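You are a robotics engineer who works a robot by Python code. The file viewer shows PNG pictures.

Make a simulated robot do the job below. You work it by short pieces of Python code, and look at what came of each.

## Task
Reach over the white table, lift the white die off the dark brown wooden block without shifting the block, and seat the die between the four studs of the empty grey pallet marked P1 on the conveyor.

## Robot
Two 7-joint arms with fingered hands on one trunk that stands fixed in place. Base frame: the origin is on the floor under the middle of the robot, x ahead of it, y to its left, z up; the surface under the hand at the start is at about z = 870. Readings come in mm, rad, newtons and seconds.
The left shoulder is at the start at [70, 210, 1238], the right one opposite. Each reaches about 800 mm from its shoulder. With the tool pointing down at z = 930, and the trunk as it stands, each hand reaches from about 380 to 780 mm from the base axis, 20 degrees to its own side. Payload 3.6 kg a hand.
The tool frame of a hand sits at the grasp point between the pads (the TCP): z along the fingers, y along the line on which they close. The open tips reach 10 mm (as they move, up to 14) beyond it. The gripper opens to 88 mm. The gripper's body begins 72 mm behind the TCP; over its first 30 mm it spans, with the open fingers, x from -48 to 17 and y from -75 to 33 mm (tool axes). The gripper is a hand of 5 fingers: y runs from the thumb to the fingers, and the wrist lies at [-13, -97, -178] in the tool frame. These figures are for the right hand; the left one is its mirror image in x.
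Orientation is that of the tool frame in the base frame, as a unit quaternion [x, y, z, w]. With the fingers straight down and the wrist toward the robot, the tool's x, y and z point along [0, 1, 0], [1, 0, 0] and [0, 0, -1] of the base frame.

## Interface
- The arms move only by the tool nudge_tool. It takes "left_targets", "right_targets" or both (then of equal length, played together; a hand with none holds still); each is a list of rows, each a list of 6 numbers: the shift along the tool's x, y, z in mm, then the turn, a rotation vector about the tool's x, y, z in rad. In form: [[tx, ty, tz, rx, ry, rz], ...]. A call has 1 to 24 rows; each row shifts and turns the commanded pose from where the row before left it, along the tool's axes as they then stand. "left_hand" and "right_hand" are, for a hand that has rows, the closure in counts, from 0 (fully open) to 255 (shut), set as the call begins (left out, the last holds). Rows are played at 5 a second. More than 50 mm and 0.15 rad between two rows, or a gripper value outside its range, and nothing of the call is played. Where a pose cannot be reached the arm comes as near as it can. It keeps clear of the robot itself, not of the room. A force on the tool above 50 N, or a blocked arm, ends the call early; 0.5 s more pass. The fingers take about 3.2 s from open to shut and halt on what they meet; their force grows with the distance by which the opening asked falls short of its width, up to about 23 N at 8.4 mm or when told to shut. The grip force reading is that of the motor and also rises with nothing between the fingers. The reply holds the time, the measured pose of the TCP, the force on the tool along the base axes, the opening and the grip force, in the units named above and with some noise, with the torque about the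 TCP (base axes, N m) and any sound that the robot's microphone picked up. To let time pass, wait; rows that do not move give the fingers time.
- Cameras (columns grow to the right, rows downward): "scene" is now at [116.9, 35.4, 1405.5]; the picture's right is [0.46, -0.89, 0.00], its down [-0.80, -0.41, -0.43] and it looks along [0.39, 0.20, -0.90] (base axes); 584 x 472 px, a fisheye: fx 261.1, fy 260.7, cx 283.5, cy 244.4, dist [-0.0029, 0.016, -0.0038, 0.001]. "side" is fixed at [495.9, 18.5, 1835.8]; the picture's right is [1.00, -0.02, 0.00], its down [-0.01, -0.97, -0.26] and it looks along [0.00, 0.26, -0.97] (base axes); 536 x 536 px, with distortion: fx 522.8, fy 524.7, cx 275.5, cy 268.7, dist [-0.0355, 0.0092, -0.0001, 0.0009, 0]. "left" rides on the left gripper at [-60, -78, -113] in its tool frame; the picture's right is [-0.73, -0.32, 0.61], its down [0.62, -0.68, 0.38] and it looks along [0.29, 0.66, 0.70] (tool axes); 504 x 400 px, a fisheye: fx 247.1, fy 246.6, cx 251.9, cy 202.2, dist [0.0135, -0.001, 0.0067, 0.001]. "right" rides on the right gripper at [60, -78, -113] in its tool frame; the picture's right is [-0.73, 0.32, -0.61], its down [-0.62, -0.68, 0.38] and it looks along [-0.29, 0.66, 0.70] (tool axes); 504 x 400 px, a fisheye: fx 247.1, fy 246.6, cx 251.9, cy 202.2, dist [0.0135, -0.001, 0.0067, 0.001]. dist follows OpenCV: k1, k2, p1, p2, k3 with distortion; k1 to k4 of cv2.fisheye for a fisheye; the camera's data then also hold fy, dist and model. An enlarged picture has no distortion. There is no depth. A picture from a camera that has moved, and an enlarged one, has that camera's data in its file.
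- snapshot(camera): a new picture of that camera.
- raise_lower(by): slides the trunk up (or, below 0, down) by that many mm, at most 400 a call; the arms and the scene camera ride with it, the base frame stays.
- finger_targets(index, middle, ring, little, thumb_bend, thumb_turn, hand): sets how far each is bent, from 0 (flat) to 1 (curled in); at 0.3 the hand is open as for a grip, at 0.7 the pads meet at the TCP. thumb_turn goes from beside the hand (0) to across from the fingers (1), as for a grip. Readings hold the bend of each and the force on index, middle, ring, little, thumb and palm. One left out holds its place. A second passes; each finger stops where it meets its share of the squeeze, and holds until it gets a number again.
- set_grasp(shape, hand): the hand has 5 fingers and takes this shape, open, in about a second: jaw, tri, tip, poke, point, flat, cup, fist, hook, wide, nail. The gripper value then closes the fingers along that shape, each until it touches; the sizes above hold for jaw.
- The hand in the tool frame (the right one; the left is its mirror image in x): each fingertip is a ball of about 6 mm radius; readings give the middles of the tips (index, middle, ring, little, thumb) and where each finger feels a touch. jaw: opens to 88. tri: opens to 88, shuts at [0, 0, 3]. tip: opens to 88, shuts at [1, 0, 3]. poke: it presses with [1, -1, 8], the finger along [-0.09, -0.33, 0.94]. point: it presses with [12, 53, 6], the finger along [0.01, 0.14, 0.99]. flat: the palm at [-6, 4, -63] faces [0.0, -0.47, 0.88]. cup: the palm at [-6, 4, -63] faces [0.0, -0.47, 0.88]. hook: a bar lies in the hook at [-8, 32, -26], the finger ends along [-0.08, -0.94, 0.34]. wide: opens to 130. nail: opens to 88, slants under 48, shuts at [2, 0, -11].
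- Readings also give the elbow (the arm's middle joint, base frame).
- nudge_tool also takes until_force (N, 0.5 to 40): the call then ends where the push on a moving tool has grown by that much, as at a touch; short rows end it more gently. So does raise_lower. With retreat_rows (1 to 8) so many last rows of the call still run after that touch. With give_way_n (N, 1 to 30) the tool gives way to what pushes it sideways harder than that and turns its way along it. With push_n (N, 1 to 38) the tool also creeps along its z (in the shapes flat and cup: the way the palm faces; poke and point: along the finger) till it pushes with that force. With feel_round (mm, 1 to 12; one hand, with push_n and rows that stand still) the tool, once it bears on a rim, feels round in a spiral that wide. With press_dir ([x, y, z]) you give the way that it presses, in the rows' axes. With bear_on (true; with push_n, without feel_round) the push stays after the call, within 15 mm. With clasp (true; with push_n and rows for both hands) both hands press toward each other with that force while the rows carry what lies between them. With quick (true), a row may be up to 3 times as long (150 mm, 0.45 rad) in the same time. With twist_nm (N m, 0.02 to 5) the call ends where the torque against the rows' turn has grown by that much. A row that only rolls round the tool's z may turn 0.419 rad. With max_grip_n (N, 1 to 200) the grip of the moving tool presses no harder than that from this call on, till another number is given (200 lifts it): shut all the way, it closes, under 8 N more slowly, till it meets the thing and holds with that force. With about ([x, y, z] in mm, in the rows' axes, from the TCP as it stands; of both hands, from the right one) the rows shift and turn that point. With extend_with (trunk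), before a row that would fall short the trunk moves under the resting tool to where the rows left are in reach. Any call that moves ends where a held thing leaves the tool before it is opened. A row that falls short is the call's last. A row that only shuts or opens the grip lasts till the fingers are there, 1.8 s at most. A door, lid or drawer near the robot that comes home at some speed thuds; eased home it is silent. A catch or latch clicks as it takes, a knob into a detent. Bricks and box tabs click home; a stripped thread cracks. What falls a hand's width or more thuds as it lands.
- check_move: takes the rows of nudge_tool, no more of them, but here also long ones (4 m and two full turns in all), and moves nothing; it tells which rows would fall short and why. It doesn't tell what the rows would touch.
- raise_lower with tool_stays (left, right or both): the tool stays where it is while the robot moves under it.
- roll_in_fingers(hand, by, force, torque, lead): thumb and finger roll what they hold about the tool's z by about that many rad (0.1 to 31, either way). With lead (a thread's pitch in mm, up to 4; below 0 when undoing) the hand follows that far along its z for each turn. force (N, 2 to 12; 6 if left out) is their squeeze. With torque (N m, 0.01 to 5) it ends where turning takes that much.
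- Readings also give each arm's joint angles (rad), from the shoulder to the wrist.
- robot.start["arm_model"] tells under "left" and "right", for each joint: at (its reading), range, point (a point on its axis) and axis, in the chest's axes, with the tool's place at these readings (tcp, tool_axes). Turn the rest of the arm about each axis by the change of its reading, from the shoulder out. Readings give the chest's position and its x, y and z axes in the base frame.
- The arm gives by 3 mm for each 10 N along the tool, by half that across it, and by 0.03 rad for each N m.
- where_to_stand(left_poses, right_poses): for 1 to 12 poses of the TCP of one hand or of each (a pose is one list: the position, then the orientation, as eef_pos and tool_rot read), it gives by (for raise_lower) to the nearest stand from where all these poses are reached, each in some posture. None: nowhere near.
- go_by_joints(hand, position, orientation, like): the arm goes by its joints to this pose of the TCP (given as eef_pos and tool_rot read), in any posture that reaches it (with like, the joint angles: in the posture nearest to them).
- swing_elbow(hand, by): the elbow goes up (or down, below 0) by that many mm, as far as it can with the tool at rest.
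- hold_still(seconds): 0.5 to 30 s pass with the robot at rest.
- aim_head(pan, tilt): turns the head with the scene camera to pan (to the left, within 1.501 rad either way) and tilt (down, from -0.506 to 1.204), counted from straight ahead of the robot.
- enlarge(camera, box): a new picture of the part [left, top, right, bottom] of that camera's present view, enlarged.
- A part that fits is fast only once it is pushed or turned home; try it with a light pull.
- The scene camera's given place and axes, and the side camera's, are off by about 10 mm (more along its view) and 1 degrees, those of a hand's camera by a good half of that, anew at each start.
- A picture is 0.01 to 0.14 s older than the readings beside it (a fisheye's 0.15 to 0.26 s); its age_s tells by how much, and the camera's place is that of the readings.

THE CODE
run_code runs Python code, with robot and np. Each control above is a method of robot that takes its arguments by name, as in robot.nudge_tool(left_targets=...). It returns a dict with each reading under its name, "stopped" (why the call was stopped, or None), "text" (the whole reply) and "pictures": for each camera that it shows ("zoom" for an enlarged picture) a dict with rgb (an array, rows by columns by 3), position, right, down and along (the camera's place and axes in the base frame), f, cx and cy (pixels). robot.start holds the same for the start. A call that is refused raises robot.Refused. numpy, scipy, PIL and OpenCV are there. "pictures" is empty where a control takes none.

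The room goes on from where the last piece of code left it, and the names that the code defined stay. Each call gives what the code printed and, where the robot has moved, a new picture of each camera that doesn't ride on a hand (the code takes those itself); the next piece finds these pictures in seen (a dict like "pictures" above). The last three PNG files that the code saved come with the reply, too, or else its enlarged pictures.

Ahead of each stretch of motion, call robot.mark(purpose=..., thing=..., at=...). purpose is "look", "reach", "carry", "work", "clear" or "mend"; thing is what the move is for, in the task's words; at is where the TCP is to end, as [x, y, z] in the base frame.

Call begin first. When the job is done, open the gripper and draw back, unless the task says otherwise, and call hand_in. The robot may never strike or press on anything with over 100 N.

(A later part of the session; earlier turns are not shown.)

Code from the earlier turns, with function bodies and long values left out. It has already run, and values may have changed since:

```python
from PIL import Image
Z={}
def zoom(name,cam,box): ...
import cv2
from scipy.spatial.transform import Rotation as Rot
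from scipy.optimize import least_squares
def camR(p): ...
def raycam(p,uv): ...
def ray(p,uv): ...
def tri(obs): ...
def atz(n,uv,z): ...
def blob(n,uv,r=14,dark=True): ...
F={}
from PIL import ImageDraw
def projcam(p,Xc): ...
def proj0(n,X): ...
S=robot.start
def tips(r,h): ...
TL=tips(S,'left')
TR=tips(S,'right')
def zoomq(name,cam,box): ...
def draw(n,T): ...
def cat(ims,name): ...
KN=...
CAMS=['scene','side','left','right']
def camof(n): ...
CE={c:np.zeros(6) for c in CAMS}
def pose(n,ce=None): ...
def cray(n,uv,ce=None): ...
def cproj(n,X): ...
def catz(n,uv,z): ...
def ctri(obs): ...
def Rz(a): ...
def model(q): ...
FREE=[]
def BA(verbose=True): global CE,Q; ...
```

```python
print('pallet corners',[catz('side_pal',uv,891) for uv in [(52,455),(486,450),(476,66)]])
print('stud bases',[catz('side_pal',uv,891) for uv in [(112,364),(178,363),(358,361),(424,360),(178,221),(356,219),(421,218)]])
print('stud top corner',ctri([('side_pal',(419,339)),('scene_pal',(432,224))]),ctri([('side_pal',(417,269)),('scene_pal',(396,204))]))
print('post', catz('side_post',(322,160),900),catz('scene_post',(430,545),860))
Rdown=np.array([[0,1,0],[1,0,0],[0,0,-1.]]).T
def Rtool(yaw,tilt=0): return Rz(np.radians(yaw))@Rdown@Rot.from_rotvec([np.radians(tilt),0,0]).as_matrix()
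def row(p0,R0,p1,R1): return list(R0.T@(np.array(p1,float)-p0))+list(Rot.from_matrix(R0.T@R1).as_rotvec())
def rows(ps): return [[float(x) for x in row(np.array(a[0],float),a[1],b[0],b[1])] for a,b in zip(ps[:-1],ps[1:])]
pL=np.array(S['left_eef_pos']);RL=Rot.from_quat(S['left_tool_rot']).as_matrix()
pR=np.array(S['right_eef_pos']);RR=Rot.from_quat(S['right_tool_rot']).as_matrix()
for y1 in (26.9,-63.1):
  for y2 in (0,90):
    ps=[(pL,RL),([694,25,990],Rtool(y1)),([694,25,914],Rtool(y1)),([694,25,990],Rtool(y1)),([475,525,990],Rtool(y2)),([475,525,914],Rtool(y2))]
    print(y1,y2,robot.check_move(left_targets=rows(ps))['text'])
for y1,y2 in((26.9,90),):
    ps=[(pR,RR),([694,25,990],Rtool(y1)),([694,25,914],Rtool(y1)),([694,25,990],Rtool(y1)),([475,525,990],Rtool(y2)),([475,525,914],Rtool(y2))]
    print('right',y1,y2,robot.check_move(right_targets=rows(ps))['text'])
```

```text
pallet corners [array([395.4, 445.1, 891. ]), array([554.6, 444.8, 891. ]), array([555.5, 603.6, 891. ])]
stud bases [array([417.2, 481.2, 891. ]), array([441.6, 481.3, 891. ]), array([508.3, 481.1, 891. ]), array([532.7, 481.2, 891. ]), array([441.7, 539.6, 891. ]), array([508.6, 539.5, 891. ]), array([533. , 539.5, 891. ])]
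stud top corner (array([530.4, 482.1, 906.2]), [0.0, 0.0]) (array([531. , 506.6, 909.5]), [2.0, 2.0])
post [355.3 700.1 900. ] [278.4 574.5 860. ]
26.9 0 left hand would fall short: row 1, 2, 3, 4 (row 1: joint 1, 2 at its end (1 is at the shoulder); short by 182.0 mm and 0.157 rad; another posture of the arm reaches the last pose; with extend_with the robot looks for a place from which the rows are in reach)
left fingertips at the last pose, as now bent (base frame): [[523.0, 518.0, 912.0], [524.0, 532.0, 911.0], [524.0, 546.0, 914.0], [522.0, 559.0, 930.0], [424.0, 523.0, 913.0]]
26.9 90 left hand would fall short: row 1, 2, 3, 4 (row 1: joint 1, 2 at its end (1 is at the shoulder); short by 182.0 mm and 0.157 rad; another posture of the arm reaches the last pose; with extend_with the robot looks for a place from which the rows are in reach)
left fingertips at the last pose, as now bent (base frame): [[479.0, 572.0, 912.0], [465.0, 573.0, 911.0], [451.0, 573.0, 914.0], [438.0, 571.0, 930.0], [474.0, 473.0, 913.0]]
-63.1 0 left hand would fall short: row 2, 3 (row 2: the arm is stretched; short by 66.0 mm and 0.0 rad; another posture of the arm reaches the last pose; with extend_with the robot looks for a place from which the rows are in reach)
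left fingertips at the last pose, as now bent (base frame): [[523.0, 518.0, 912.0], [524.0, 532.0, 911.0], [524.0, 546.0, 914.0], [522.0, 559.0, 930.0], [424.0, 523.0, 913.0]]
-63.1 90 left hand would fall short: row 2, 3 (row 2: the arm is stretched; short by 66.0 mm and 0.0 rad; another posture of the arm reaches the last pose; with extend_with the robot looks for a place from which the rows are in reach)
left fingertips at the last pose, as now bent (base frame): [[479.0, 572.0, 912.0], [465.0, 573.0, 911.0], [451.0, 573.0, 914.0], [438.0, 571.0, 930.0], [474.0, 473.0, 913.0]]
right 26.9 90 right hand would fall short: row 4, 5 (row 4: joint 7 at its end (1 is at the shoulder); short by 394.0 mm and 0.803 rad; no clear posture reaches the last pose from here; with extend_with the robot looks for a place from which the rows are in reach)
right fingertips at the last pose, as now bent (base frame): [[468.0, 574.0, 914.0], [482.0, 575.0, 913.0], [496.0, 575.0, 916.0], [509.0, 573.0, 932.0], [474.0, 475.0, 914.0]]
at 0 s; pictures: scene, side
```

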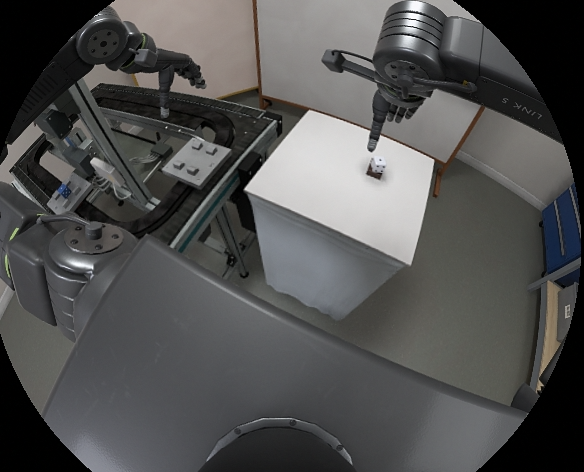

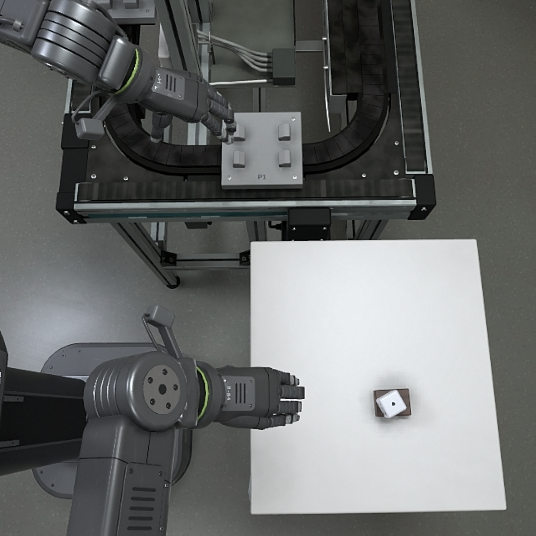

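```python
def Rtool(yaw,lean=0): return Rz(np.radians(yaw))@Rdown@Rot.from_rotvec([0,np.radians(lean),0]).as_matrix()
AM=S['arm_model']
def fk(h,q,chest=None):
    m=AM[h];R=np.eye(3);t=np.zeros(3);pts=[]
    for i in range(7):
        a=np.array(m['axis'][i]);a=a/np.linalg.norm(a);p=np.array(m['point'][i])
        pts.append(R@p+t)
        Ri=Rot.from_rotvec(a*(q[i]-m['at'][i])).as_matrix()
        t=R@(p-Ri@p)+t;R=R@Ri
    c=np.array(S['chest position']) if chest is None else chest
    return R@np.array(m['tcp'])+t+c,R@np.array(m['tool_axes']).T,np.array(pts)+c
q=np.array(AM['left']['at'])
for e in (0.035,0.2,0.4,0.6,0.8,1.0,1.2):
    q2=q.copy();q2[3]=e;P=fk('left',q2)[2];print(e,np.linalg.norm(P[5]-P[1]))
for lean in (20,25,30,35,40):
    R1=Rtool(-63.1,lean);R2=Rtool(0,lean)
    w=np.array([694,25,914])+R1@[13,-97,-178];print('lean',lean,'wrist',w,np.linalg.norm(w-[70,211,1237]),'cam',np.array([694,25,914])+R1@[-60,-78,-113])
    ps=[(pL,RL),([660,25,990],R1),([694,25,914],R1),([690,25,960],R1),([475,525,970],R2),([475,525,914],R2)]
    pr=[(pR,RR)]+[([440,-170,1184],RR)]*5
    print(robot.check_move(left_targets=rows(ps),right_targets=rows(pr))['text'])
    print(robot.where_to_stand(left_poses=[[694,25,914]+list(Rot.from_matrix(R1).as_quat()),[475,525,914]+list(Rot.from_matrix(R2).as_quat())])['text'])
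```

```text
0.035 598.8870102214682
0.2 600.7818424855511
0.4 597.6041225337674
0.6 588.4593998137822
0.8 573.439238965533
1.0 552.6940621133713
1.2 526.4316901344456
lean 20 wrist [ 606.7   89.5 1085.7] 570.7165314139379 cam [574.   51.6 999.7]
every row is in reach
left fingertips at the last pose, as now bent (base frame): [[523.0, 519.0, 911.0], [524.0, 533.0, 915.0], [524.0, 545.0, 922.0], [522.0, 552.0, 942.0], [424.0, 524.0, 913.0]]
right fingertips at the last pose, as now bent (base frame): [[488.0, -166.0, 1182.0], [489.0, -180.0, 1181.0], [489.0, -194.0, 1184.0], [487.0, -207.0, 1200.0], [389.0, -171.0, 1183.0]]
by: -100.0
lean 25 wrist [ 593.5   82.8 1080.8] 561.1745451013842 cam [567.6  48.4 991.1]
every row is in reach
left fingertips at the last pose, as now bent (base frame): [[523.0, 520.0, 911.0], [524.0, 533.0, 916.0], [524.0, 544.0, 924.0], [522.0, 549.0, 944.0], [424.0, 524.0, 913.0]]
right fingertips at the last pose, as now bent (base frame): [[488.0, -166.0, 1182.0], [489.0, -180.0, 1181.0], [489.0, -194.0, 1184.0], [487.0, -207.0, 1200.0], [389.0, -171.0, 1183.0]]
by: -100.0
lean 30 wrist [ 580.8   76.3 1074.7] 552.6234279135673 cam [562.   45.5 981.9]
every row is in reach
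left fingertips at the last pose, as now bent (base frame): [[523.0, 520.0, 910.0], [524.0, 533.0, 916.0], [524.0, 543.0, 926.0], [522.0, 547.0, 946.0], [424.0, 524.0, 913.0]]
right fingertips at the last pose, as now bent (base frame): [[488.0, -166.0, 1182.0], [489.0, -180.0, 1181.0], [489.0, -194.0, 1184.0], [487.0, -207.0, 1200.0], [389.0, -171.0, 1183.0]]
by: -100.0
lean 35 wrist [ 568.6   70.1 1067.3] 545.1762956135607 cam [557.1  43.  972.1]
every row is in reach
left fingertips at the last pose, as now bent (base frame): [[523.0, 521.0, 910.0], [524.0, 533.0, 917.0], [524.0, 542.0, 928.0], [522.0, 544.0, 948.0], [424.0, 524.0, 913.0]]
right fingertips at the last pose, as now bent (base frame): [[488.0, -166.0, 1182.0], [489.0, -180.0, 1181.0], [489.0, -194.0, 1184.0], [487.0, -207.0, 1200.0], [389.0, -171.0, 1183.0]]
by: -100.0
lean 40 wrist [ 557.    64.2 1058.7] 538.9366483317843 cam [552.9  40.9 962. ]
every row is in reach
left fingertips at the last pose, as now bent (base frame): [[523.0, 521.0, 910.0], [524.0, 532.0, 918.0], [524.0, 541.0, 929.0], [522.0, 541.0, 950.0], [424.0, 524.0, 913.0]]
right fingertips at the last pose, as now bent (base frame): [[488.0, -166.0, 1182.0], [489.0, -180.0, 1181.0], [489.0, -194.0, 1184.0], [487.0, -207.0, 1200.0], [389.0, -171.0, 1183.0]]
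by: -100.0
at 0 s; pictures: scene, side
```

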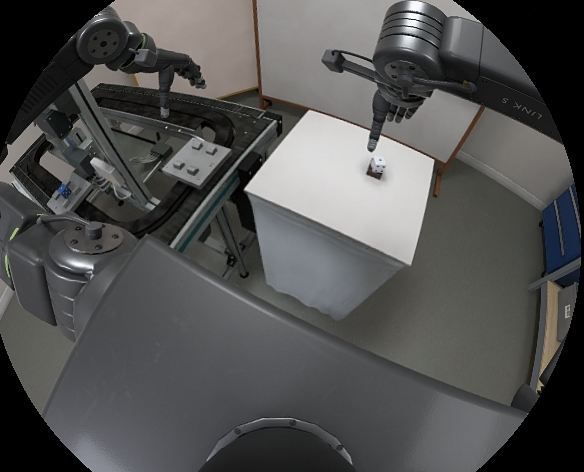

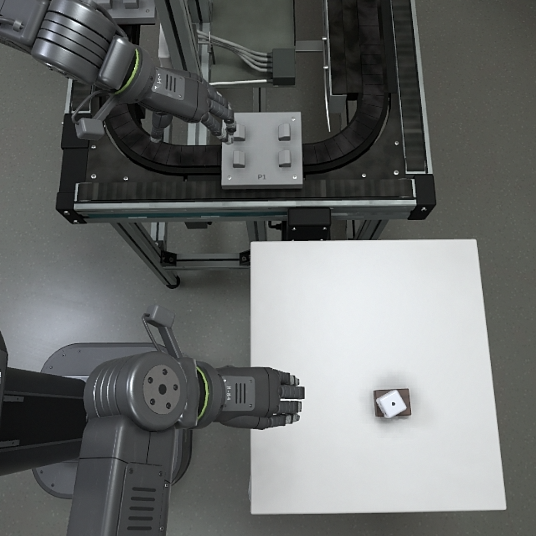

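```python
def az(n,uv):
    o,d=cray(n,uv);return o[:2],d[:2]/np.linalg.norm(d[:2])
def cross2(a,b):
    t=np.linalg.solve(np.array([a[1],-b[1]]).T,b[0]-a[0]);return a[0]+a[1]*t[0]
for s_ in [(212,10),(275,10),(318,150)]:
    print([cross2(az('side_post',s_),az('scene0',c)) for c in [(83,85),(158,200),(68,97),(148,207)]])
from scipy.spatial.transform import Slerp
def ease(t): t=np.clip(t,0,1);return t*t*(3-2*t)
def bez(P,t):
    P=[np.array(p,float) for p in P]
    while len(P)>1:P=[a*(1-t)+b*t for a,b in zip(P[:-1],P[1:])]
    return P[0]
def path(P,R0,R1,n,r0=0,r1=1,t1=1):
    sl=Slerp([0,1],Rot.from_matrix([R0,R1]))
    return [(bez(P,ease(i/n/t1)),sl(ease((i/n-r0)/(r1-r0))).as_matrix()) for i in range(n+1)]
def stat(rw):
    a=np.array(rw);print('max step',np.linalg.norm(a[:,:3],axis=1).max().round(1),np.linalg.norm(a[:,3:],axis=1).max().round(3))
LEAN=25
R1=Rtool(np.degrees(Q[3])-90,LEAN)
die=Q[:3].copy()
G=die+[0,0,6]-Rz(Q[3])@[2,0,0]
PRE=G-R1[:,2]*65
print(G,PRE)
pl=path([pL,[520,260,1150],PRE-R1[:,2]*70,PRE],RL,R1,20,0,0.9)
PRA=np.array([455,-130,1184.])
pr=path([pR,PRA],RR,RR,20,t1=0.55)
stat(rows(pl));stat(rows(pr))
print(robot.check_move(left_targets=rows(pl),right_targets=rows(pr))['text'])
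for (a,Ra),(b,Rb) in list(zip(pl,pr))[::2]:
    LP=[a+Ra@v for v in ([0,50,0],[0,-50,0],[13,-97,-178],[-60,-78,-113],[10,10,-90])]
    RP=[b+Rb@v for v in ([0,50,0],[0,-50,0],[-13,-97,-178],[60,-78,-113],[-10,10,-90])]
    print(a,b,round(min(np.linalg.norm(x-y) for x in LP for y in RP)))
```

```text
[array([318.9, 613.8]), array([325.6, 590.5]), array([298.1, 685.7]), array([306.2, 657.5])]
[array([345.7, 687.4]), array([352.1, 658.1]), array([325.6, 779.8]), array([333.6, 743.2])]
[array([352.4, 705.8]), array([358.6, 674.8]), array([332.6, 803.7]), array([340.5, 764.8])]
[691.9  24.5 914.7] [667.4  12.1 973.6]
max step 47.5 0.098
max step 24.0 0.0
every row is in reach
left fingertips at the last pose, as now bent (base frame): [[685.0, -35.0, 971.0], [698.0, -30.0, 976.0], [708.0, -25.0, 984.0], [711.0, -20.0, 1004.0], [644.0, 55.0, 973.0]]
right fingertips at the last pose, as now bent (base frame): [[503.0, -126.0, 1182.0], [504.0, -140.0, 1181.0], [504.0, -154.0, 1184.0], [502.0, -167.0, 1200.0], [404.0, -131.0, 1183.0]]
[ 384.6  377.9 1197.9] [ 467.3   46.4 1184.1] 227
[ 395.9  367.7 1193.7] [ 466.2   31.  1184.1] 230
[ 426.3  336.9 1181. ] [ 463.6   -6.6 1184.1] 234
[ 469.5  285.6 1158.9] [ 460.3  -53.8 1184. ] 236
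[ 518.7  218.3 1128.1] [ 457.2  -97.8 1184. ] 235
[ 566.9  145.8 1091.6] [ 455.3 -125.9 1184. ] 235
[ 607.9   81.9 1054. ] [ 455. -130. 1184.] 214
[ 637.9   37.7 1020.5] [ 455. -130. 1184.] 196
[656.2  16.4 994.9] [ 455. -130. 1184.] 202
[665.   11.6 979.1] [ 455. -130. 1184.] 212
[667.4  12.1 973.6] [ 455. -130. 1184.] 214
at 0 s; pictures: scene, side
```

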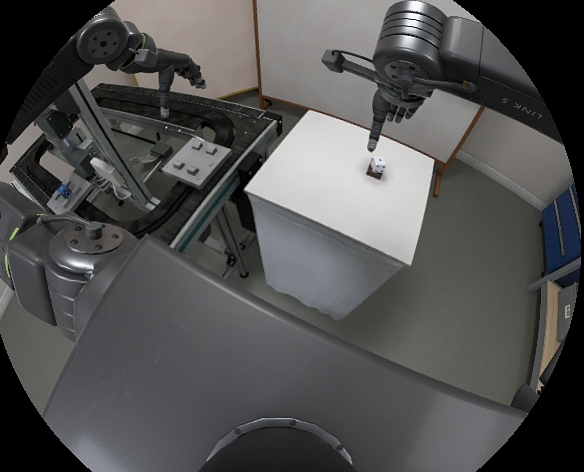

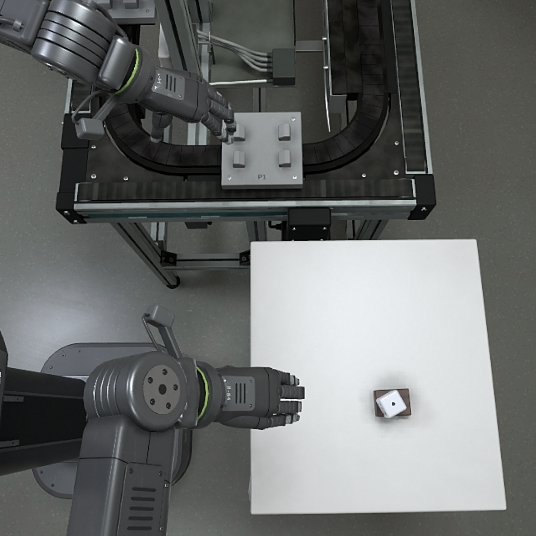

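```python
def show(r,h='left'):
    print('stopped',r['stopped'],'t',r['time'])
    for k in ['eef_pos','wrist_force','width','gripper_force','finger forces','fingertips','elbow']: print(' ',k,np.array(r[h+'_'+k]).tolist())
    print('  rot',np.array(r[h+'_tool_rot']).tolist(),'joints',np.array(r[h+'_joint angles']).tolist(),'chest',np.array(r['chest position']).tolist())
robot.mark(purpose='reach',thing='white die',at=[float(x) for x in PRE])
r=robot.set_grasp(shape='tri',hand='left');show(r)
pl=path([pL,[520,260,1150],PRE-R1[:,2]*70,PRE],RL,R1,22,0,0.9)
pr=path([pR,PRA],RR,RR,22,t1=0.55)
r=robot.nudge_tool(left_targets=rows(pl),right_targets=rows(pr),left_hand=70);print(r['text']);r1=r
CMD=pl[-1]
Z['left1']=robot.snapshot(camera='left')['pictures']['left']
uv=cproj('left1',die)[0];print(uv)
Image.fromarray(Z['left1']['rgb']).resize((1008,800),Image.LANCZOS).save('left1.png')
zoom('left_die1','left',[int(uv[0]-60),int(uv[1]-60),int(uv[0]+60),int(uv[1]+60)])
```

```text
stopped None t 0.9
  eef_pos [384.2, 378.3, 1198.1]
  wrist_force [0.0, 0.1, -0.2]
  width 86.3
  gripper_force 0.0
  finger forces [0.1, 0.0, 0.0, 0.0, 0.1, 0.0]
  fingertips [[-6.9, 48.7, 1.9], [7.4, 50.4, 2.4], [21.3, -6.3, -42.2], [30.6, -7.9, -47.2], [0.0, -49.7, 0.9]]
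  elbow [22.0, 503.0, 1319.9]
  rot [0.707, 0.707, -0.001, -0.001] joints [0.819, 1.909, -0.443, 2.246, 1.684, -1.164, 0.546] chest [2.1, 3.2, 1236.8]
time: 6.7
left_eef_pos: [666.4, 10.5, 975.4]
left_tool_rot: [0.949, 0.228, 0.211, -0.049]
left_wrist_force: [0.6, 0.1, -0.3]
left_torque: [0.01, 0.01, -0.02]
left_width: 63.8
left_gripper_force: 0.0
left_shape: tri
left_bend: [0.41, 0.41, 0.95, 0.96, 0.4, 0.99]
left_finger forces: [0.0, 0.0, 0.0, 0.0, 0.0, 0.0]
left_fingertips: [[-7.0, 38.6, 2.7], [7.0, 38.3, 2.8], [21.3, -6.4, -46.3], [31.4, -7.8, -52.5], [0.1, -38.8, 2.9]]
left_joint angles: [1.316, 0.325, -1.461, 1.244, 1.019, -0.803, -0.202]
left_elbow: [364.1, 281.7, 1163.1]
right_eef_pos: [454.1, -131.3, 1182.5]
right_tool_rot: [0.708, 0.707, -0.001, 0.0]
right_wrist_force: [0.3, -0.2, -0.5]
right_torque: [-0.02, -0.02, 0.04]
right_width: 87.7
right_gripper_force: 0.0
right_shape: jaw
right_bend: [0.3, 0.3, 0.3, 0.3, 0.3, 0.97]
right_finger forces: [0.1, 0.0, 0.0, 0.1, 0.1, 0.1]
right_fingertips: [[5.1, 49.2, 2.5], [-9.1, 50.2, 2.4], [-23.3, 50.0, 0.3], [-36.2, 48.5, -16.0], [0.1, -49.9, 1.0]]
right_joint angles: [2.456, 0.766, -2.098, 2.224, -1.655, 1.183, -1.712]
right_elbow: [233.4, -403.3, 1412.9]
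left joints allow a turn about the tool's z of: [0.873, -1.222]
right joints allow a turn about the tool's z of: [1.396, -0.873]
trunk travel left (down, up): [-774.0, 166.0]
chest position: [3.6, -1.0, 1237.3]
chest axes: [[1.0, 0.0, -0.003], [0.0, 1.0, 0.0004], [0.003, -0.0004, 1.0]]
head pan, tilt: [0.478, 1.121]
[309.3 273.7]
left_die1 (504, 504, 3) {'position': array([ 541. ,   33. , 1051.6]), 'right': array([-0.5,  0.1, -0.9]), 'down': array([ 0.3,  0.9, -0.1]), 'along': array([ 0.8, -0.3, -0.5]), 'f': 850.9, 'cx': 15.6, 'cy': -37.5, 'age_s': 0.229}
at 7 s; pictures: scene, side, left1.png, left_die1.png
```

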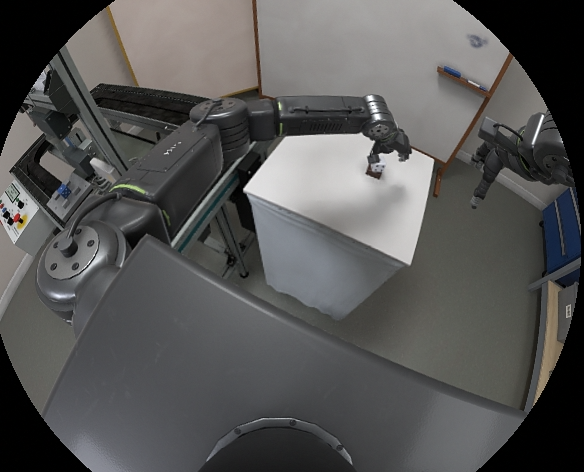

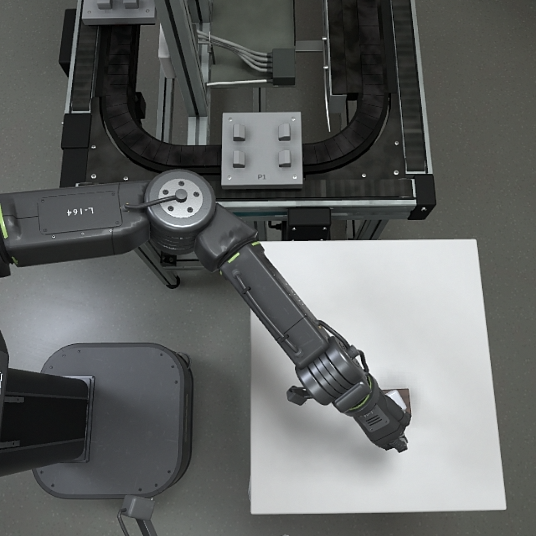

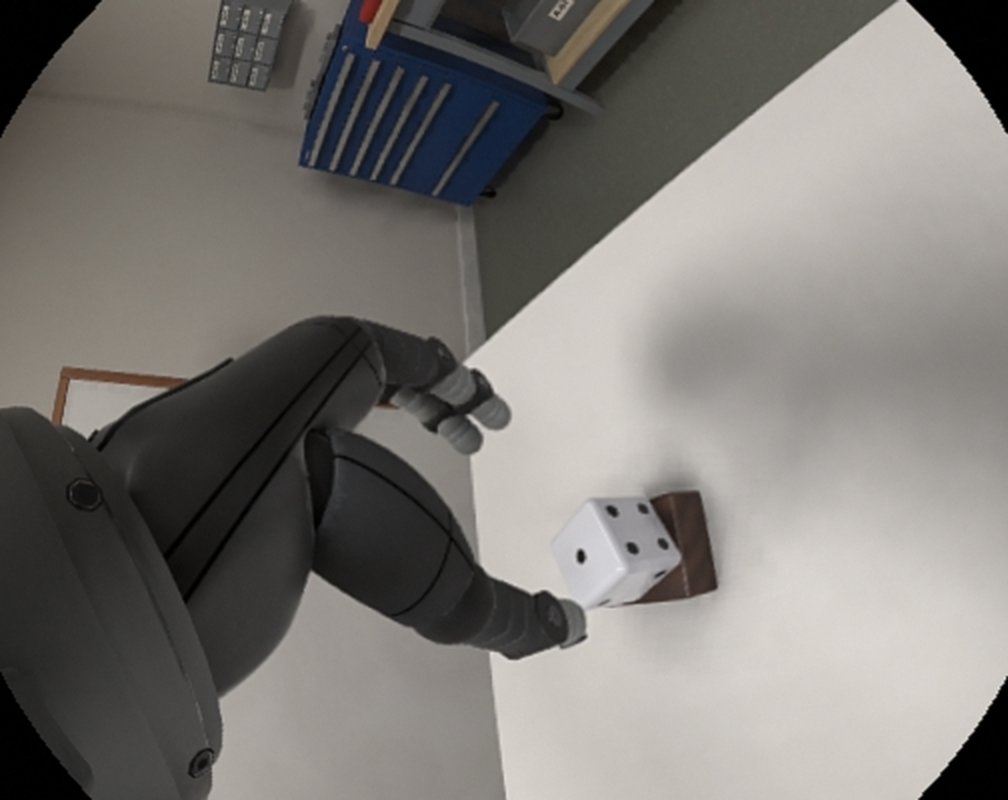

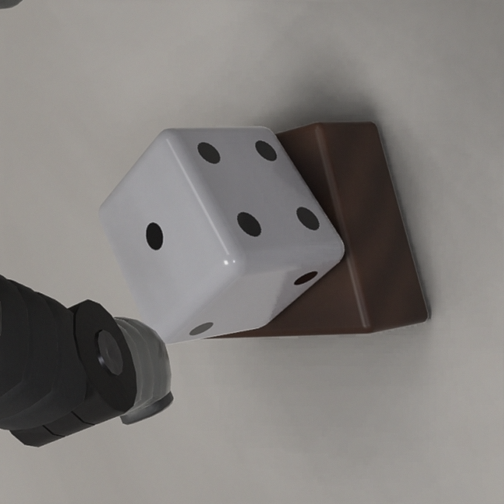

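```python
M=model(Q)
new={'pip1':(155,236),'p4_tl':(249,224),'p4_tr':(209,153),'p4_bl':(308,218),'p4_br':(266,150),'p2_t':(201,329),'p2_b':(305.5,277.5)}
for k,uv in new.items():
    if not k.startswith('p2'): uv=blob('left_die1',uv,20)
    print(k,uv,cproj('left_die1',M[k])[0]);F[k].append(('left_die1',uv))
zoomq('side_pal1','side',[212,100,312,200]);zoomq('left_fing1','left',[200,175,280,255]);zoomq('side_lh1','side',[345,380,425,460]);zoomq('scene_lh1','scene',[355,125,420,190])
BA(False)
def drawc(n,T,extra=None):
    g=np.clip((Z[n]['rgb']/255.)**0.7*255,0,255).astype(np.uint8); im=Image.fromarray(g); d=ImageDraw.Draw(im)
    for X in T:
        o=pose(n)[0];v=(X-o)/np.linalg.norm(X-o);a=np.cross(v,[1,0,0.]);a/=np.linalg.norm(a);b=np.cross(v,a)
        c=cproj(n,[X+6*(np.cos(t)*a+np.sin(t)*b) for t in np.linspace(0,2*np.pi,30)])
        d.line([tuple(q) for q in c],fill=(255,0,0))
    for L in (extra or []): d.line([tuple(q) for q in cproj(n,np.array(L))],fill=(0,255,0))
    return im
T1=tips(r1,'left')[[0,1,4]]
cat([drawc('left_fing1',T1),drawc('side_lh1',T1),drawc('scene_lh1',T1)],'a.png')
Image.fromarray(Z['side_pal1']['rgb']).save('b.png')
```

```text
pip1 (np.float64(154.1), np.float64(235.8)) [163.  225.9]
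p4_tl (np.float64(248.6), np.float64(223.9)) [258.  213.3]
p4_tr (np.float64(208.4), np.float64(152.5)) [217.3 142.8]
p4_bl (np.float64(307.4), np.float64(218.1)) [316.2 208.2]
p4_br (np.float64(265.5), np.float64(150.4)) [273.9 141.2]
p2_t (201, 329) [209.8 318.3]
p2_b (305.5, 277.5) [314.2 267.8]
cost 18.12763723892118
scene [  0.1  -2.3 -31.2] [0.57, -0.17, -0.41]
side [-5.4  0.6  1.1] [0.19, 0.26, -0.15]
left [-3.1 -4.  -3.7] [0.13, -0.08, -0.2]
right [ 0.3  1.9 11.1] [-0.03, 0.08, 0.18]
die [693.5  26.9 911.5] [1.7 0.5 1.4] yaw 27.047494195132373 half 18.014354941250303 8.965976730446666
pal [474.8 523.9 893.6] [1.5 1.5 2.1] 0.0851502767952983 [64.1 64. ]
table [ 872.1  451.5  333.4  889.7  334.9  889.5 -152.5  451.8 -151. ]
at 7 s; pictures: a.png, b.png
```

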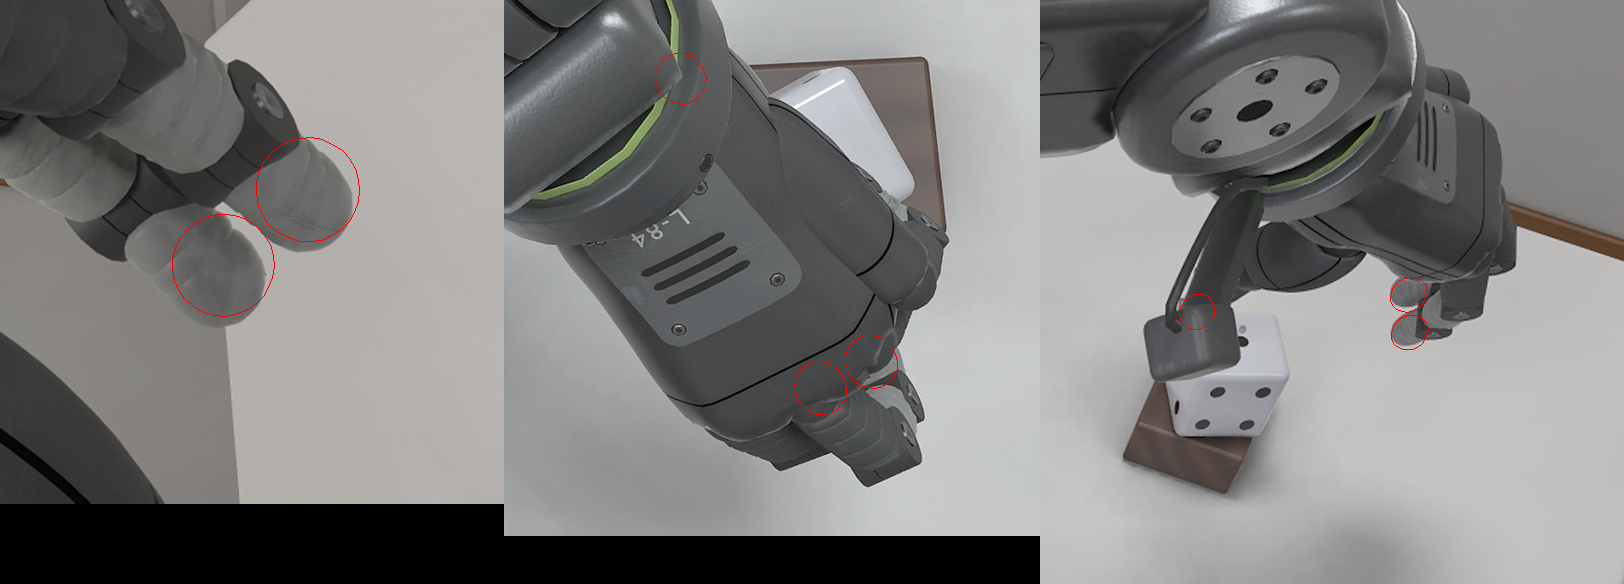

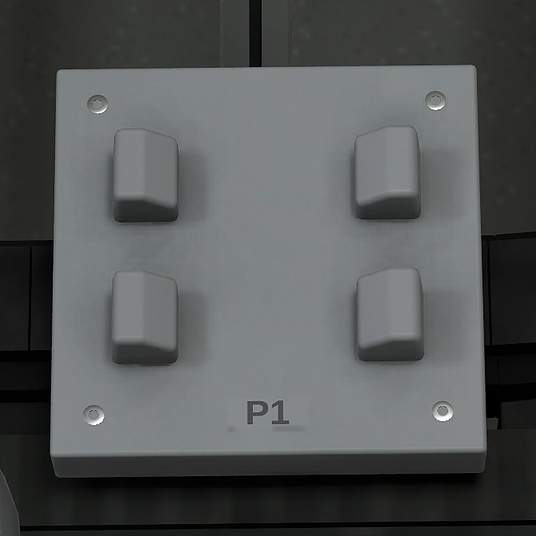

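```python
die=Q[:3].copy()
def meas(r,h='left'): return np.array(r[h+'_eef_pos']),Rot.from_quat(r[h+'_tool_rot']).as_matrix()
G=die+[0,0,4]-R1[:,2]*3
off=meas(r1)[0]-CMD[0];print(G,off)
pl=path([CMD[0],G-off],CMD[1],R1,7);stat(rows(pl))
robot.mark(purpose='reach',thing='white die',at=[float(x) for x in G])
r2=robot.nudge_tool(left_targets=rows(pl),left_hand=100);CMD=pl[-1];show(r2)
def dieview(name):
    Z['left_']=robot.snapshot(camera='left')['pictures']['left']
    return zoomq(name,'left',[190,175,340,325])
dieview('left_die2');zoomq('scene_lh2','scene',[350,135,410,195])
M=model(Q)
def cube(c,R,h=18):
    L=[]
    for ax in range(3):
        for s1 in(-1,1):
            for s2 in(-1,1):
                a=np.roll([-1,s1,s2],ax);b=np.roll([1,s1,s2],ax);L.append([c+R@a*h,c+R@b*h])
    return L
T=tips(r2,'left')[[0,1,4]]
print('tips in die frame',(T-die)@Rz(Q[3]))
cat([drawc('left_die2',T,cube(die,Rz(Q[3]))),drawc('scene_lh2',T,cube(die,Rz(Q[3])))],'a.png')
for k in ['pip1','p4_tl','p4_tr','p4_bl','p4_br']:
    uv=cproj('left_die2',M[k])[0];print(k,uv,blob('left_die2',uv,22))
```

```text
[692.4  26.4 918.2] [-1.  -1.6  1.8]
max step 13.8 0.0
stopped None t 8.5
  eef_pos [693.6, 26.5, 918.9]
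  wrist_force [0.3, 0.5, 0.4]
  width 53.7
  gripper_force 0.1
  finger forces [0.1, 0.1, 0.1, 0.1, 0.0, 0.0]
  fingertips [[-6.9, 32.2, 3.2], [6.8, 32.8, 3.4], [21.3, -6.4, -46.3], [31.1, -7.1, -51.2], [0.8, -33.4, 3.1]]
  elbow [357.1, 258.5, 1137.7]
  rot [0.949, 0.227, 0.211, -0.05] joints [1.232, 0.248, -1.454, 0.986, 1.105, -0.663, -0.412] chest [3.8, -1.2, 1237.3]
tips in die frame [[ -5.1 -32.6   1.6]
 [  7.4 -33.2   7.2]
 [  2.   33.    4.9]]
pip1 [169.1 242.9] (np.float64(174.8), np.float64(236.5))
p4_tl [264.9 222.3] (np.float64(276.2), np.float64(227.5))
p4_tr [231.2 149. ] (np.float64(242.6), np.float64(155.1))
p4_bl [341.  221.9] (np.float64(351.1), np.float64(226.8))
p4_br [303.4 153. ] (np.float64(313.5), np.float64(158.6))
at 8 s; pictures: scene, side, a.png
```

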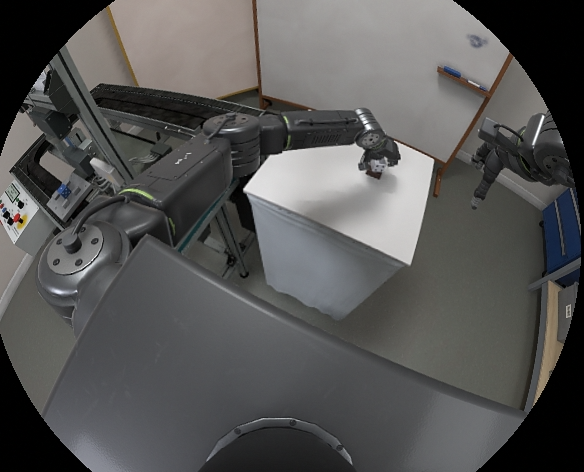

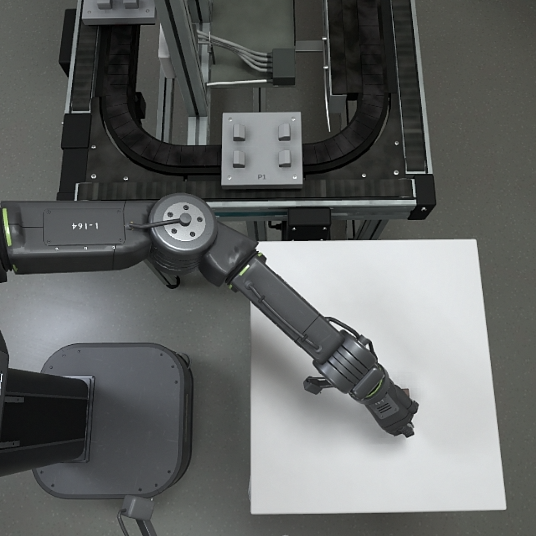

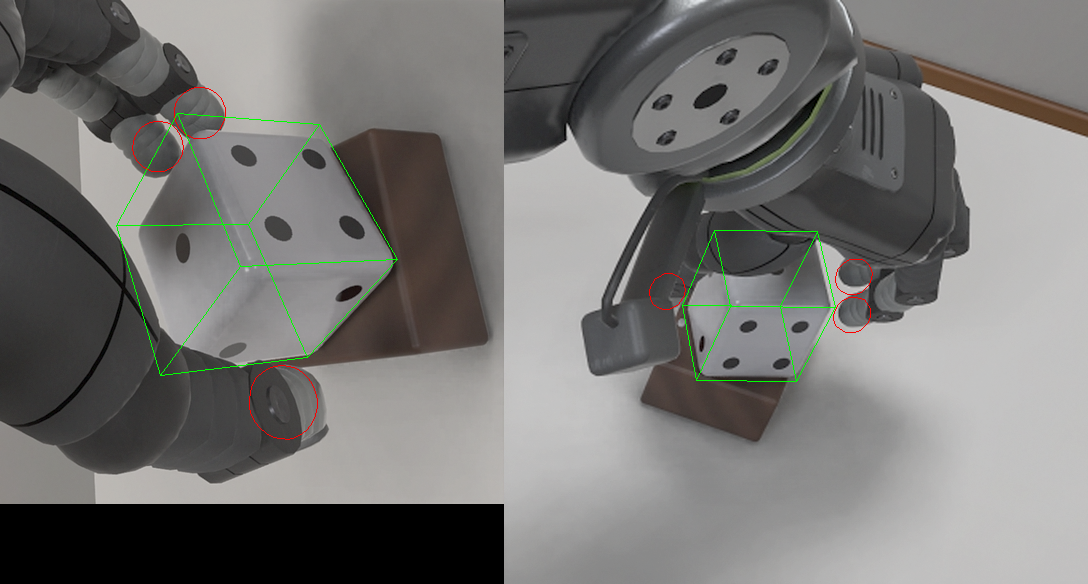

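```python
h_,s_=18.0,8.98
PIP=dict(pip1=(0,0,h_),p4_tl=(-h_,s_,s_),p4_tr=(-h_,-s_,s_),p4_bl=(-h_,s_,-s_),p4_br=(-h_,-s_,-s_),p2_t=(s_,h_,s_),p2_b=(-s_,h_,-s_))
def pnp(obs,c0,R0):
    def res(x):
        R=Rot.from_rotvec(x[3:]).as_matrix()@R0
        return np.concatenate([cproj(n,x[:3]+R@PIP[k])[0]-uv for n,k,uv in obs])
    s=least_squares(res,np.r_[c0,0,0,0],x_scale=[1,1,1,.01,.01,.01])
    R=Rot.from_rotvec(s.x[3:]).as_matrix()@R0
    print('die',s.x[:3],'rpy',Rot.from_matrix(R).as_euler('xyz',degrees=True),'rms',np.sqrt(np.mean(s.fun**2)).round(2))
    return s.x[:3],R
ob=[('left_die2',k,blob('left_die2',uv,26)) for k,uv in dict(pip1=(183,247),p4_tl=(278,228),p4_tr=(244,155),p4_bl=(351,227),p4_br=(313,158)).items()]+[('left_die2','p2_b',(348.5,293)),('left_die2','p2_t',(233,350))]
c,Rd=pnp(ob,die,Rz(Q[3]))
p2,R2m=meas(r2);ct=R2m.T@(c-p2);print('die in tool',ct)
tgt=CMD[0]+R1[:,1]*float(np.clip(ct[1]+0.4,-2,2))+[0,0,float(np.clip(c[2]-die[2],-2,0))]
pl=path([CMD[0],tgt],R1,R1,1)+[(tgt,R1)]*4
print(rows(pl)[0])
robot.mark(purpose='reach',thing='white die',at=[float(x) for x in p2+tgt-CMD[0]])
r3=robot.nudge_tool(left_targets=rows(pl),left_hand=255,max_grip_n=10);CMD=pl[-1];print(r3['text'])
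dieview('left_die3');zoomq('scene_lh3','scene',[350,135,410,195])
cat([Image.fromarray(Z[n]['rgb']) for n in ('left_die3','scene_lh3')],'a.png')
```

```text
die [694.8  27.7 907.9] rpy [-0.3 -0.1 26.9] rms 0.2
die in tool [-3.2 -0.5 10.7]
[-0.8452365234814263, -0.08838170667927296, 1.8126155740732874, 0.0, 0.0, 0.0]
time: 10.0
left_eef_pos: [692.7, 26.5, 915.3]
left_tool_rot: [0.949, 0.229, 0.212, -0.049]
left_wrist_force: [-0.7, 0.3, 0.5]
left_mean force: [0.14, -0.05, 0.09]
left_torque: [0.0, 0.0, 0.01]
left_width: 31.8
left_gripper_force: 9.8
left_shape: tri
left_bend: [0.57, 0.57, 0.97, 0.97, 0.55, 1.0]
left_finger forces: [3.7, 3.9, 0.0, 0.1, 7.9, 0.1]
left_fingertips: [[-7.9, 22.0, 2.7], [6.4, 21.0, 3.6], [21.0, -6.0, -49.4], [29.4, -6.7, -52.9], [-1.0, -24.4, 1.7]]
left_touch: [[-6.7, 17.3, 2.9], [6.9, 17.2, 2.4], -, -, [-0.7, -18.9, 2.5]]
left_joint angles: [1.229, 0.246, -1.454, 0.983, 1.101, -0.66, -0.412]
left_elbow: [357.3, 256.0, 1136.6]
right_eef_pos: [454.2, -131.5, 1182.5]
right_tool_rot: [0.708, 0.707, -0.001, 0.0]
right_wrist_force: [0.8, -0.8, 0.3]
right_mean force: [0.0, -0.22, -0.07]
right_torque: [-0.01, 0.01, -0.01]
right_width: 87.7
right_gripper_force: 0.1
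right_shape: jaw
right_bend: [0.3, 0.3, 0.3, 0.3, 0.3, 0.97]
right_finger forces: [0.1, 0.0, 0.0, 0.0, 0.0, 0.0]
right_fingertips: [[5.1, 49.2, 2.5], [-9.1, 50.2, 2.4], [-23.3, 50.0, 0.3], [-36.2, 48.5, -16.0], [0.1, -49.9, 1.0]]
right_joint angles: [2.456, 0.766, -2.098, 2.224, -1.655, 1.183, -1.712]
right_elbow: [234.2, -406.7, 1410.0]
left joints allow a turn about the tool's z of: [0.524, -1.92]
trunk travel left (down, up): [-774.0, 166.0]
chest position: [3.8, -1.1, 1237.3]
chest axes: [[1.0, 0.0, -0.0032], [0.0, 1.0, 0.0005], [0.0032, -0.0005, 1.0]]
head pan, tilt: [0.478, 1.121]
at 10 s; pictures: scene, side, a.png
```

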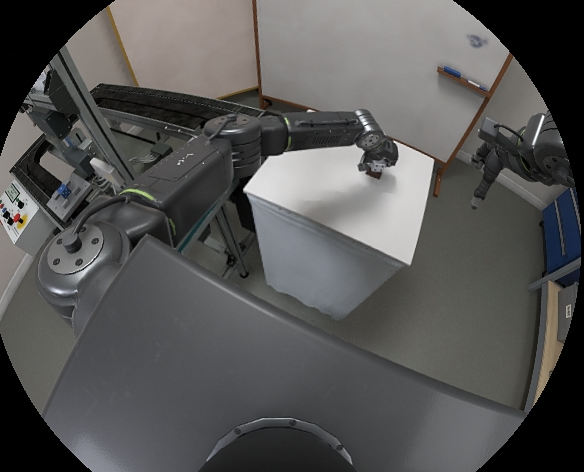

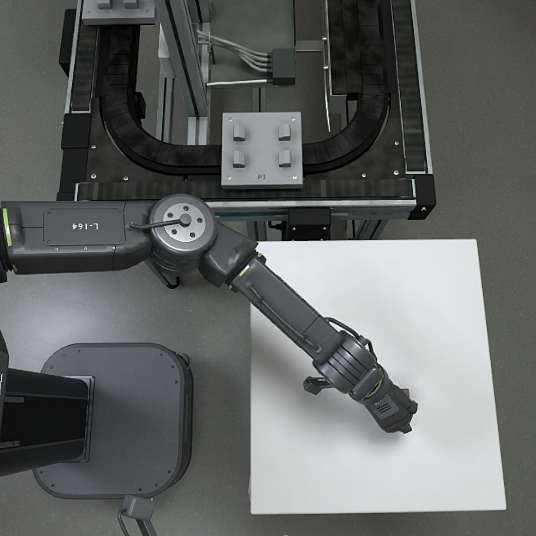

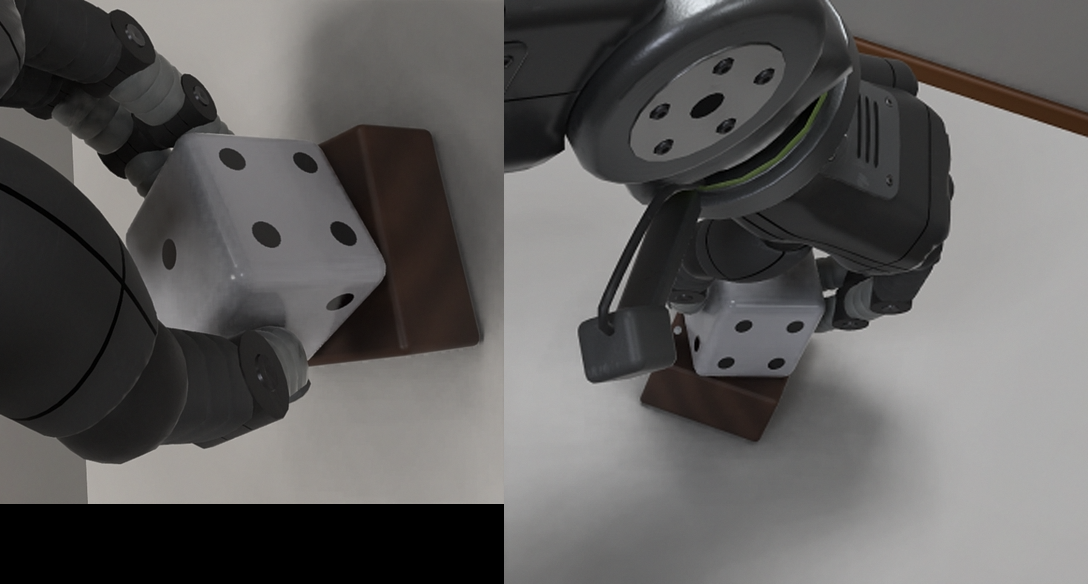

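```python
ob=[('left_die3',k,blob('left_die3',uv,26)) for k,uv in dict(p4_tl=(266,234),p4_tr=(232,159),p4_bl=(343,233),p4_br=(305,162)).items()]+[('left_die3','p2_b',(340.5,301.5)),('left_die3','pip1',(168.5,254))]
c,Rd=pnp(ob,die,Rz(Q[3]))
p3,R3m=meas(r3);ct=R3m.T@(c-p3);Rdt=R3m.T@Rd;print('die in tool',ct)
F['s_nl'].append(('side_pal1',(97.5,104)))
pal=Q[6:9].copy()
R2=Rtool(0,LEAN)
PLACE=pal+[0,0,18]-R2@ct;print(PLACE)
ABOVE=PLACE+[0,0,42]
a=CMD[0]
pl=path([a,a+[0,0,70],a+[-10,0,110],[640,300,990],ABOVE+[0,0,45],ABOVE],R1,R2,24,0.2,0.9)
stat(rows(pl))
for p_,R_ in pl: print(p_, round(float(np.linalg.norm(p_+R_@[13,-97,-178]-[70,211,1237]))))
print(robot.check_move(left_targets=rows(pl))['text'])
```

```text
die [692.6  28.8 911.3] rpy [ 0.1 -0.1 27.2] rms 0.15
die in tool [-0.8 -2.1  4. ]
[476.9 522.9 915.5]
max step 56.9 0.098
[693.4  28.1 914.4] 560
[693.4  28.1 916.2] 559
[693.3  28.1 921.2] 558
[693.2  28.3 928.9] 556
[692.7  29.1 938.6] 553
[691.7  31.4 949.4] 549
[689.9  36.7 960.6] 543
[686.7  46.7 971.2] 535
[681.7  62.9 980.5] 523
[674.2  86.8 988.1] 509
[663.7 119.  993.6] 492
[650.  159.1 997. ] 473
[633.  205.8 998.5] 453
[613.  256.8 998.3] 435
[590.8 309.2 996.7] 421
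[567.7 359.9 994.2] 411
[545.1 405.9 990.8] 406
[524.4 444.9 986.7] 405
[507.  475.5 982. ] 405
[493.7 497.5 976.8] 407
[484.7 511.4 971.4] 409
[479.7 519.  966.2] 410
[477.5 522.1 961.8] 412
[476.9 522.9 958.7] 413
[476.9 522.9 957.5] 413
every row is in reach
left fingertips at the last pose, as now bent (base frame): [[498.0, 517.0, 952.0], [498.0, 529.0, 958.0], [470.0, 520.0, 1011.0], [469.0, 526.0, 1019.0], [453.0, 522.0, 956.0]]
at 10 s; pictures: scene, side
```

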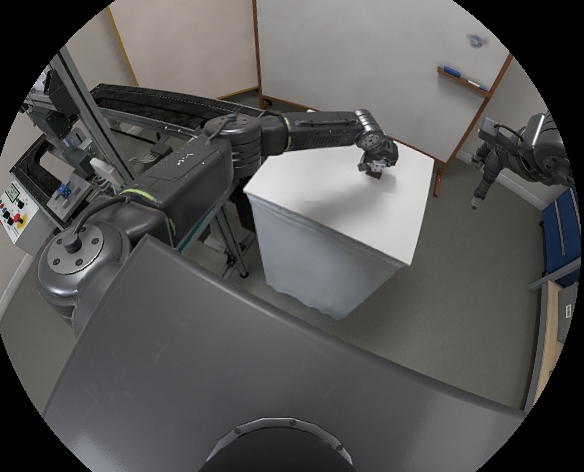

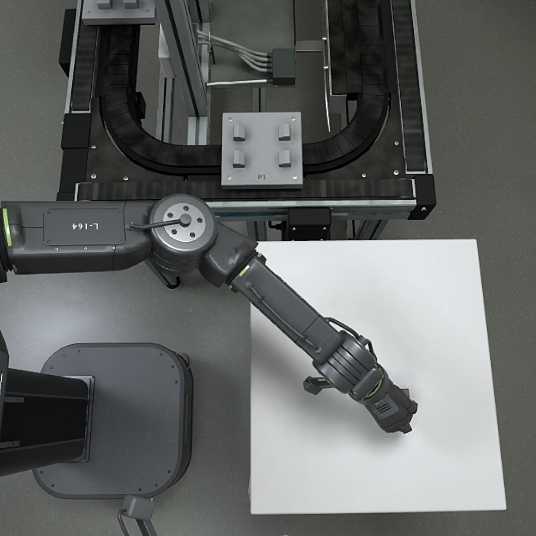

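```python
def apath(P,R0,R1,n,r0=0,r1=1):
    ts=np.linspace(0,1,600);pts=np.array([bez(P,t) for t in ts]);s=np.r_[0,np.cumsum(np.linalg.norm(np.diff(pts,axis=0),axis=1))];s/=s[-1]
    sl=Slerp([0,1],Rot.from_matrix([R0,R1]))
    return [(bez(P,np.interp(ease(i/n),s,ts)),sl(ease((i/n-r0)/(r1-r0))).as_matrix()) for i in range(n+1)]
pl=apath([a,a+[0,0,70],a+[-10,0,110],[640,300,990],ABOVE+[0,0,45],ABOVE],R1,R2,24,0.12,0.95)
stat(rows(pl));print([p[0] for p in pl[:5]])
chk=robot.check_move(left_targets=rows(pl))['text'];assert 'every row' in chk,chk
robot.mark(purpose='carry',thing='white die to pallet P1',at=[float(x) for x in ABOVE])
r4=robot.nudge_tool(left_targets=rows(pl));CMD=pl[-1];show(r4)
Z['left4']=robot.snapshot(camera='left')['pictures']['left']
Image.fromarray(Z['left4']['rgb']).resize((1008,800),Image.LANCZOS).save('left4.png')
dieview('left_die4');zoomq('side_blk','side',[353,363,433,443])
zoomq('left_pal4','left',[205,150,435,380])
cat([Image.fromarray(Z[n]['rgb']) for n in ('left_die4','side_blk')],'a.png')
Image.fromarray(Z['left_pal4']['rgb']).save('b.png')
M=model(Q)
for k in ['s_fr','s_nr','s_fl','s_nl']: print(k,cproj('left_pal4',M[k]),cproj('left4',M[k]))
```

```text
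max step 37.3 0.083
[array([693.4,  28.1, 914.4]), array([693.4,  28.1, 917.5]), array([693.2,  28.2, 926.2]), array([692.6,  29.3, 940.1]), array([690.5,  34.9, 957.6])]
stopped stopped in row 11 (left hand): the held thing left the tool; the commanded pose is now the measured one t 12.6
  eef_pos [628.4, 214.8, 999.1]
  wrist_force [0.0, 0.3, 0.6]
  width 11.6
  gripper_force 0.0
  finger forces [0.0, 0.1, 0.1, 0.0, 0.0, 0.0]
  fingertips [[-7.0, 11.5, 3.1], [7.5, 9.8, 2.5], [21.3, -6.0, -47.3], [29.5, -6.9, -52.4], [0.1, -11.6, 2.5]]
  elbow [287.6, 420.7, 1178.9]
  rot [0.893, 0.394, 0.201, -0.086] joints [1.293, 0.85, -1.408, 1.662, 0.89, -0.92, 0.089] chest [3.5, 1.0, 1238.5]
s_fr [[ 461.8 1005.2]] [[371.7 490.7]]
s_nr [[14464.7 22658. ]] [[491.1 576.2]]
s_fl [[ 443.5 1460.4]] [[339.6 536.5]]
s_nl [[204524.8 489439.1]] [[425.9 618.2]]
at 13 s; pictures: scene, side, left4.png, a.png, b.png
```

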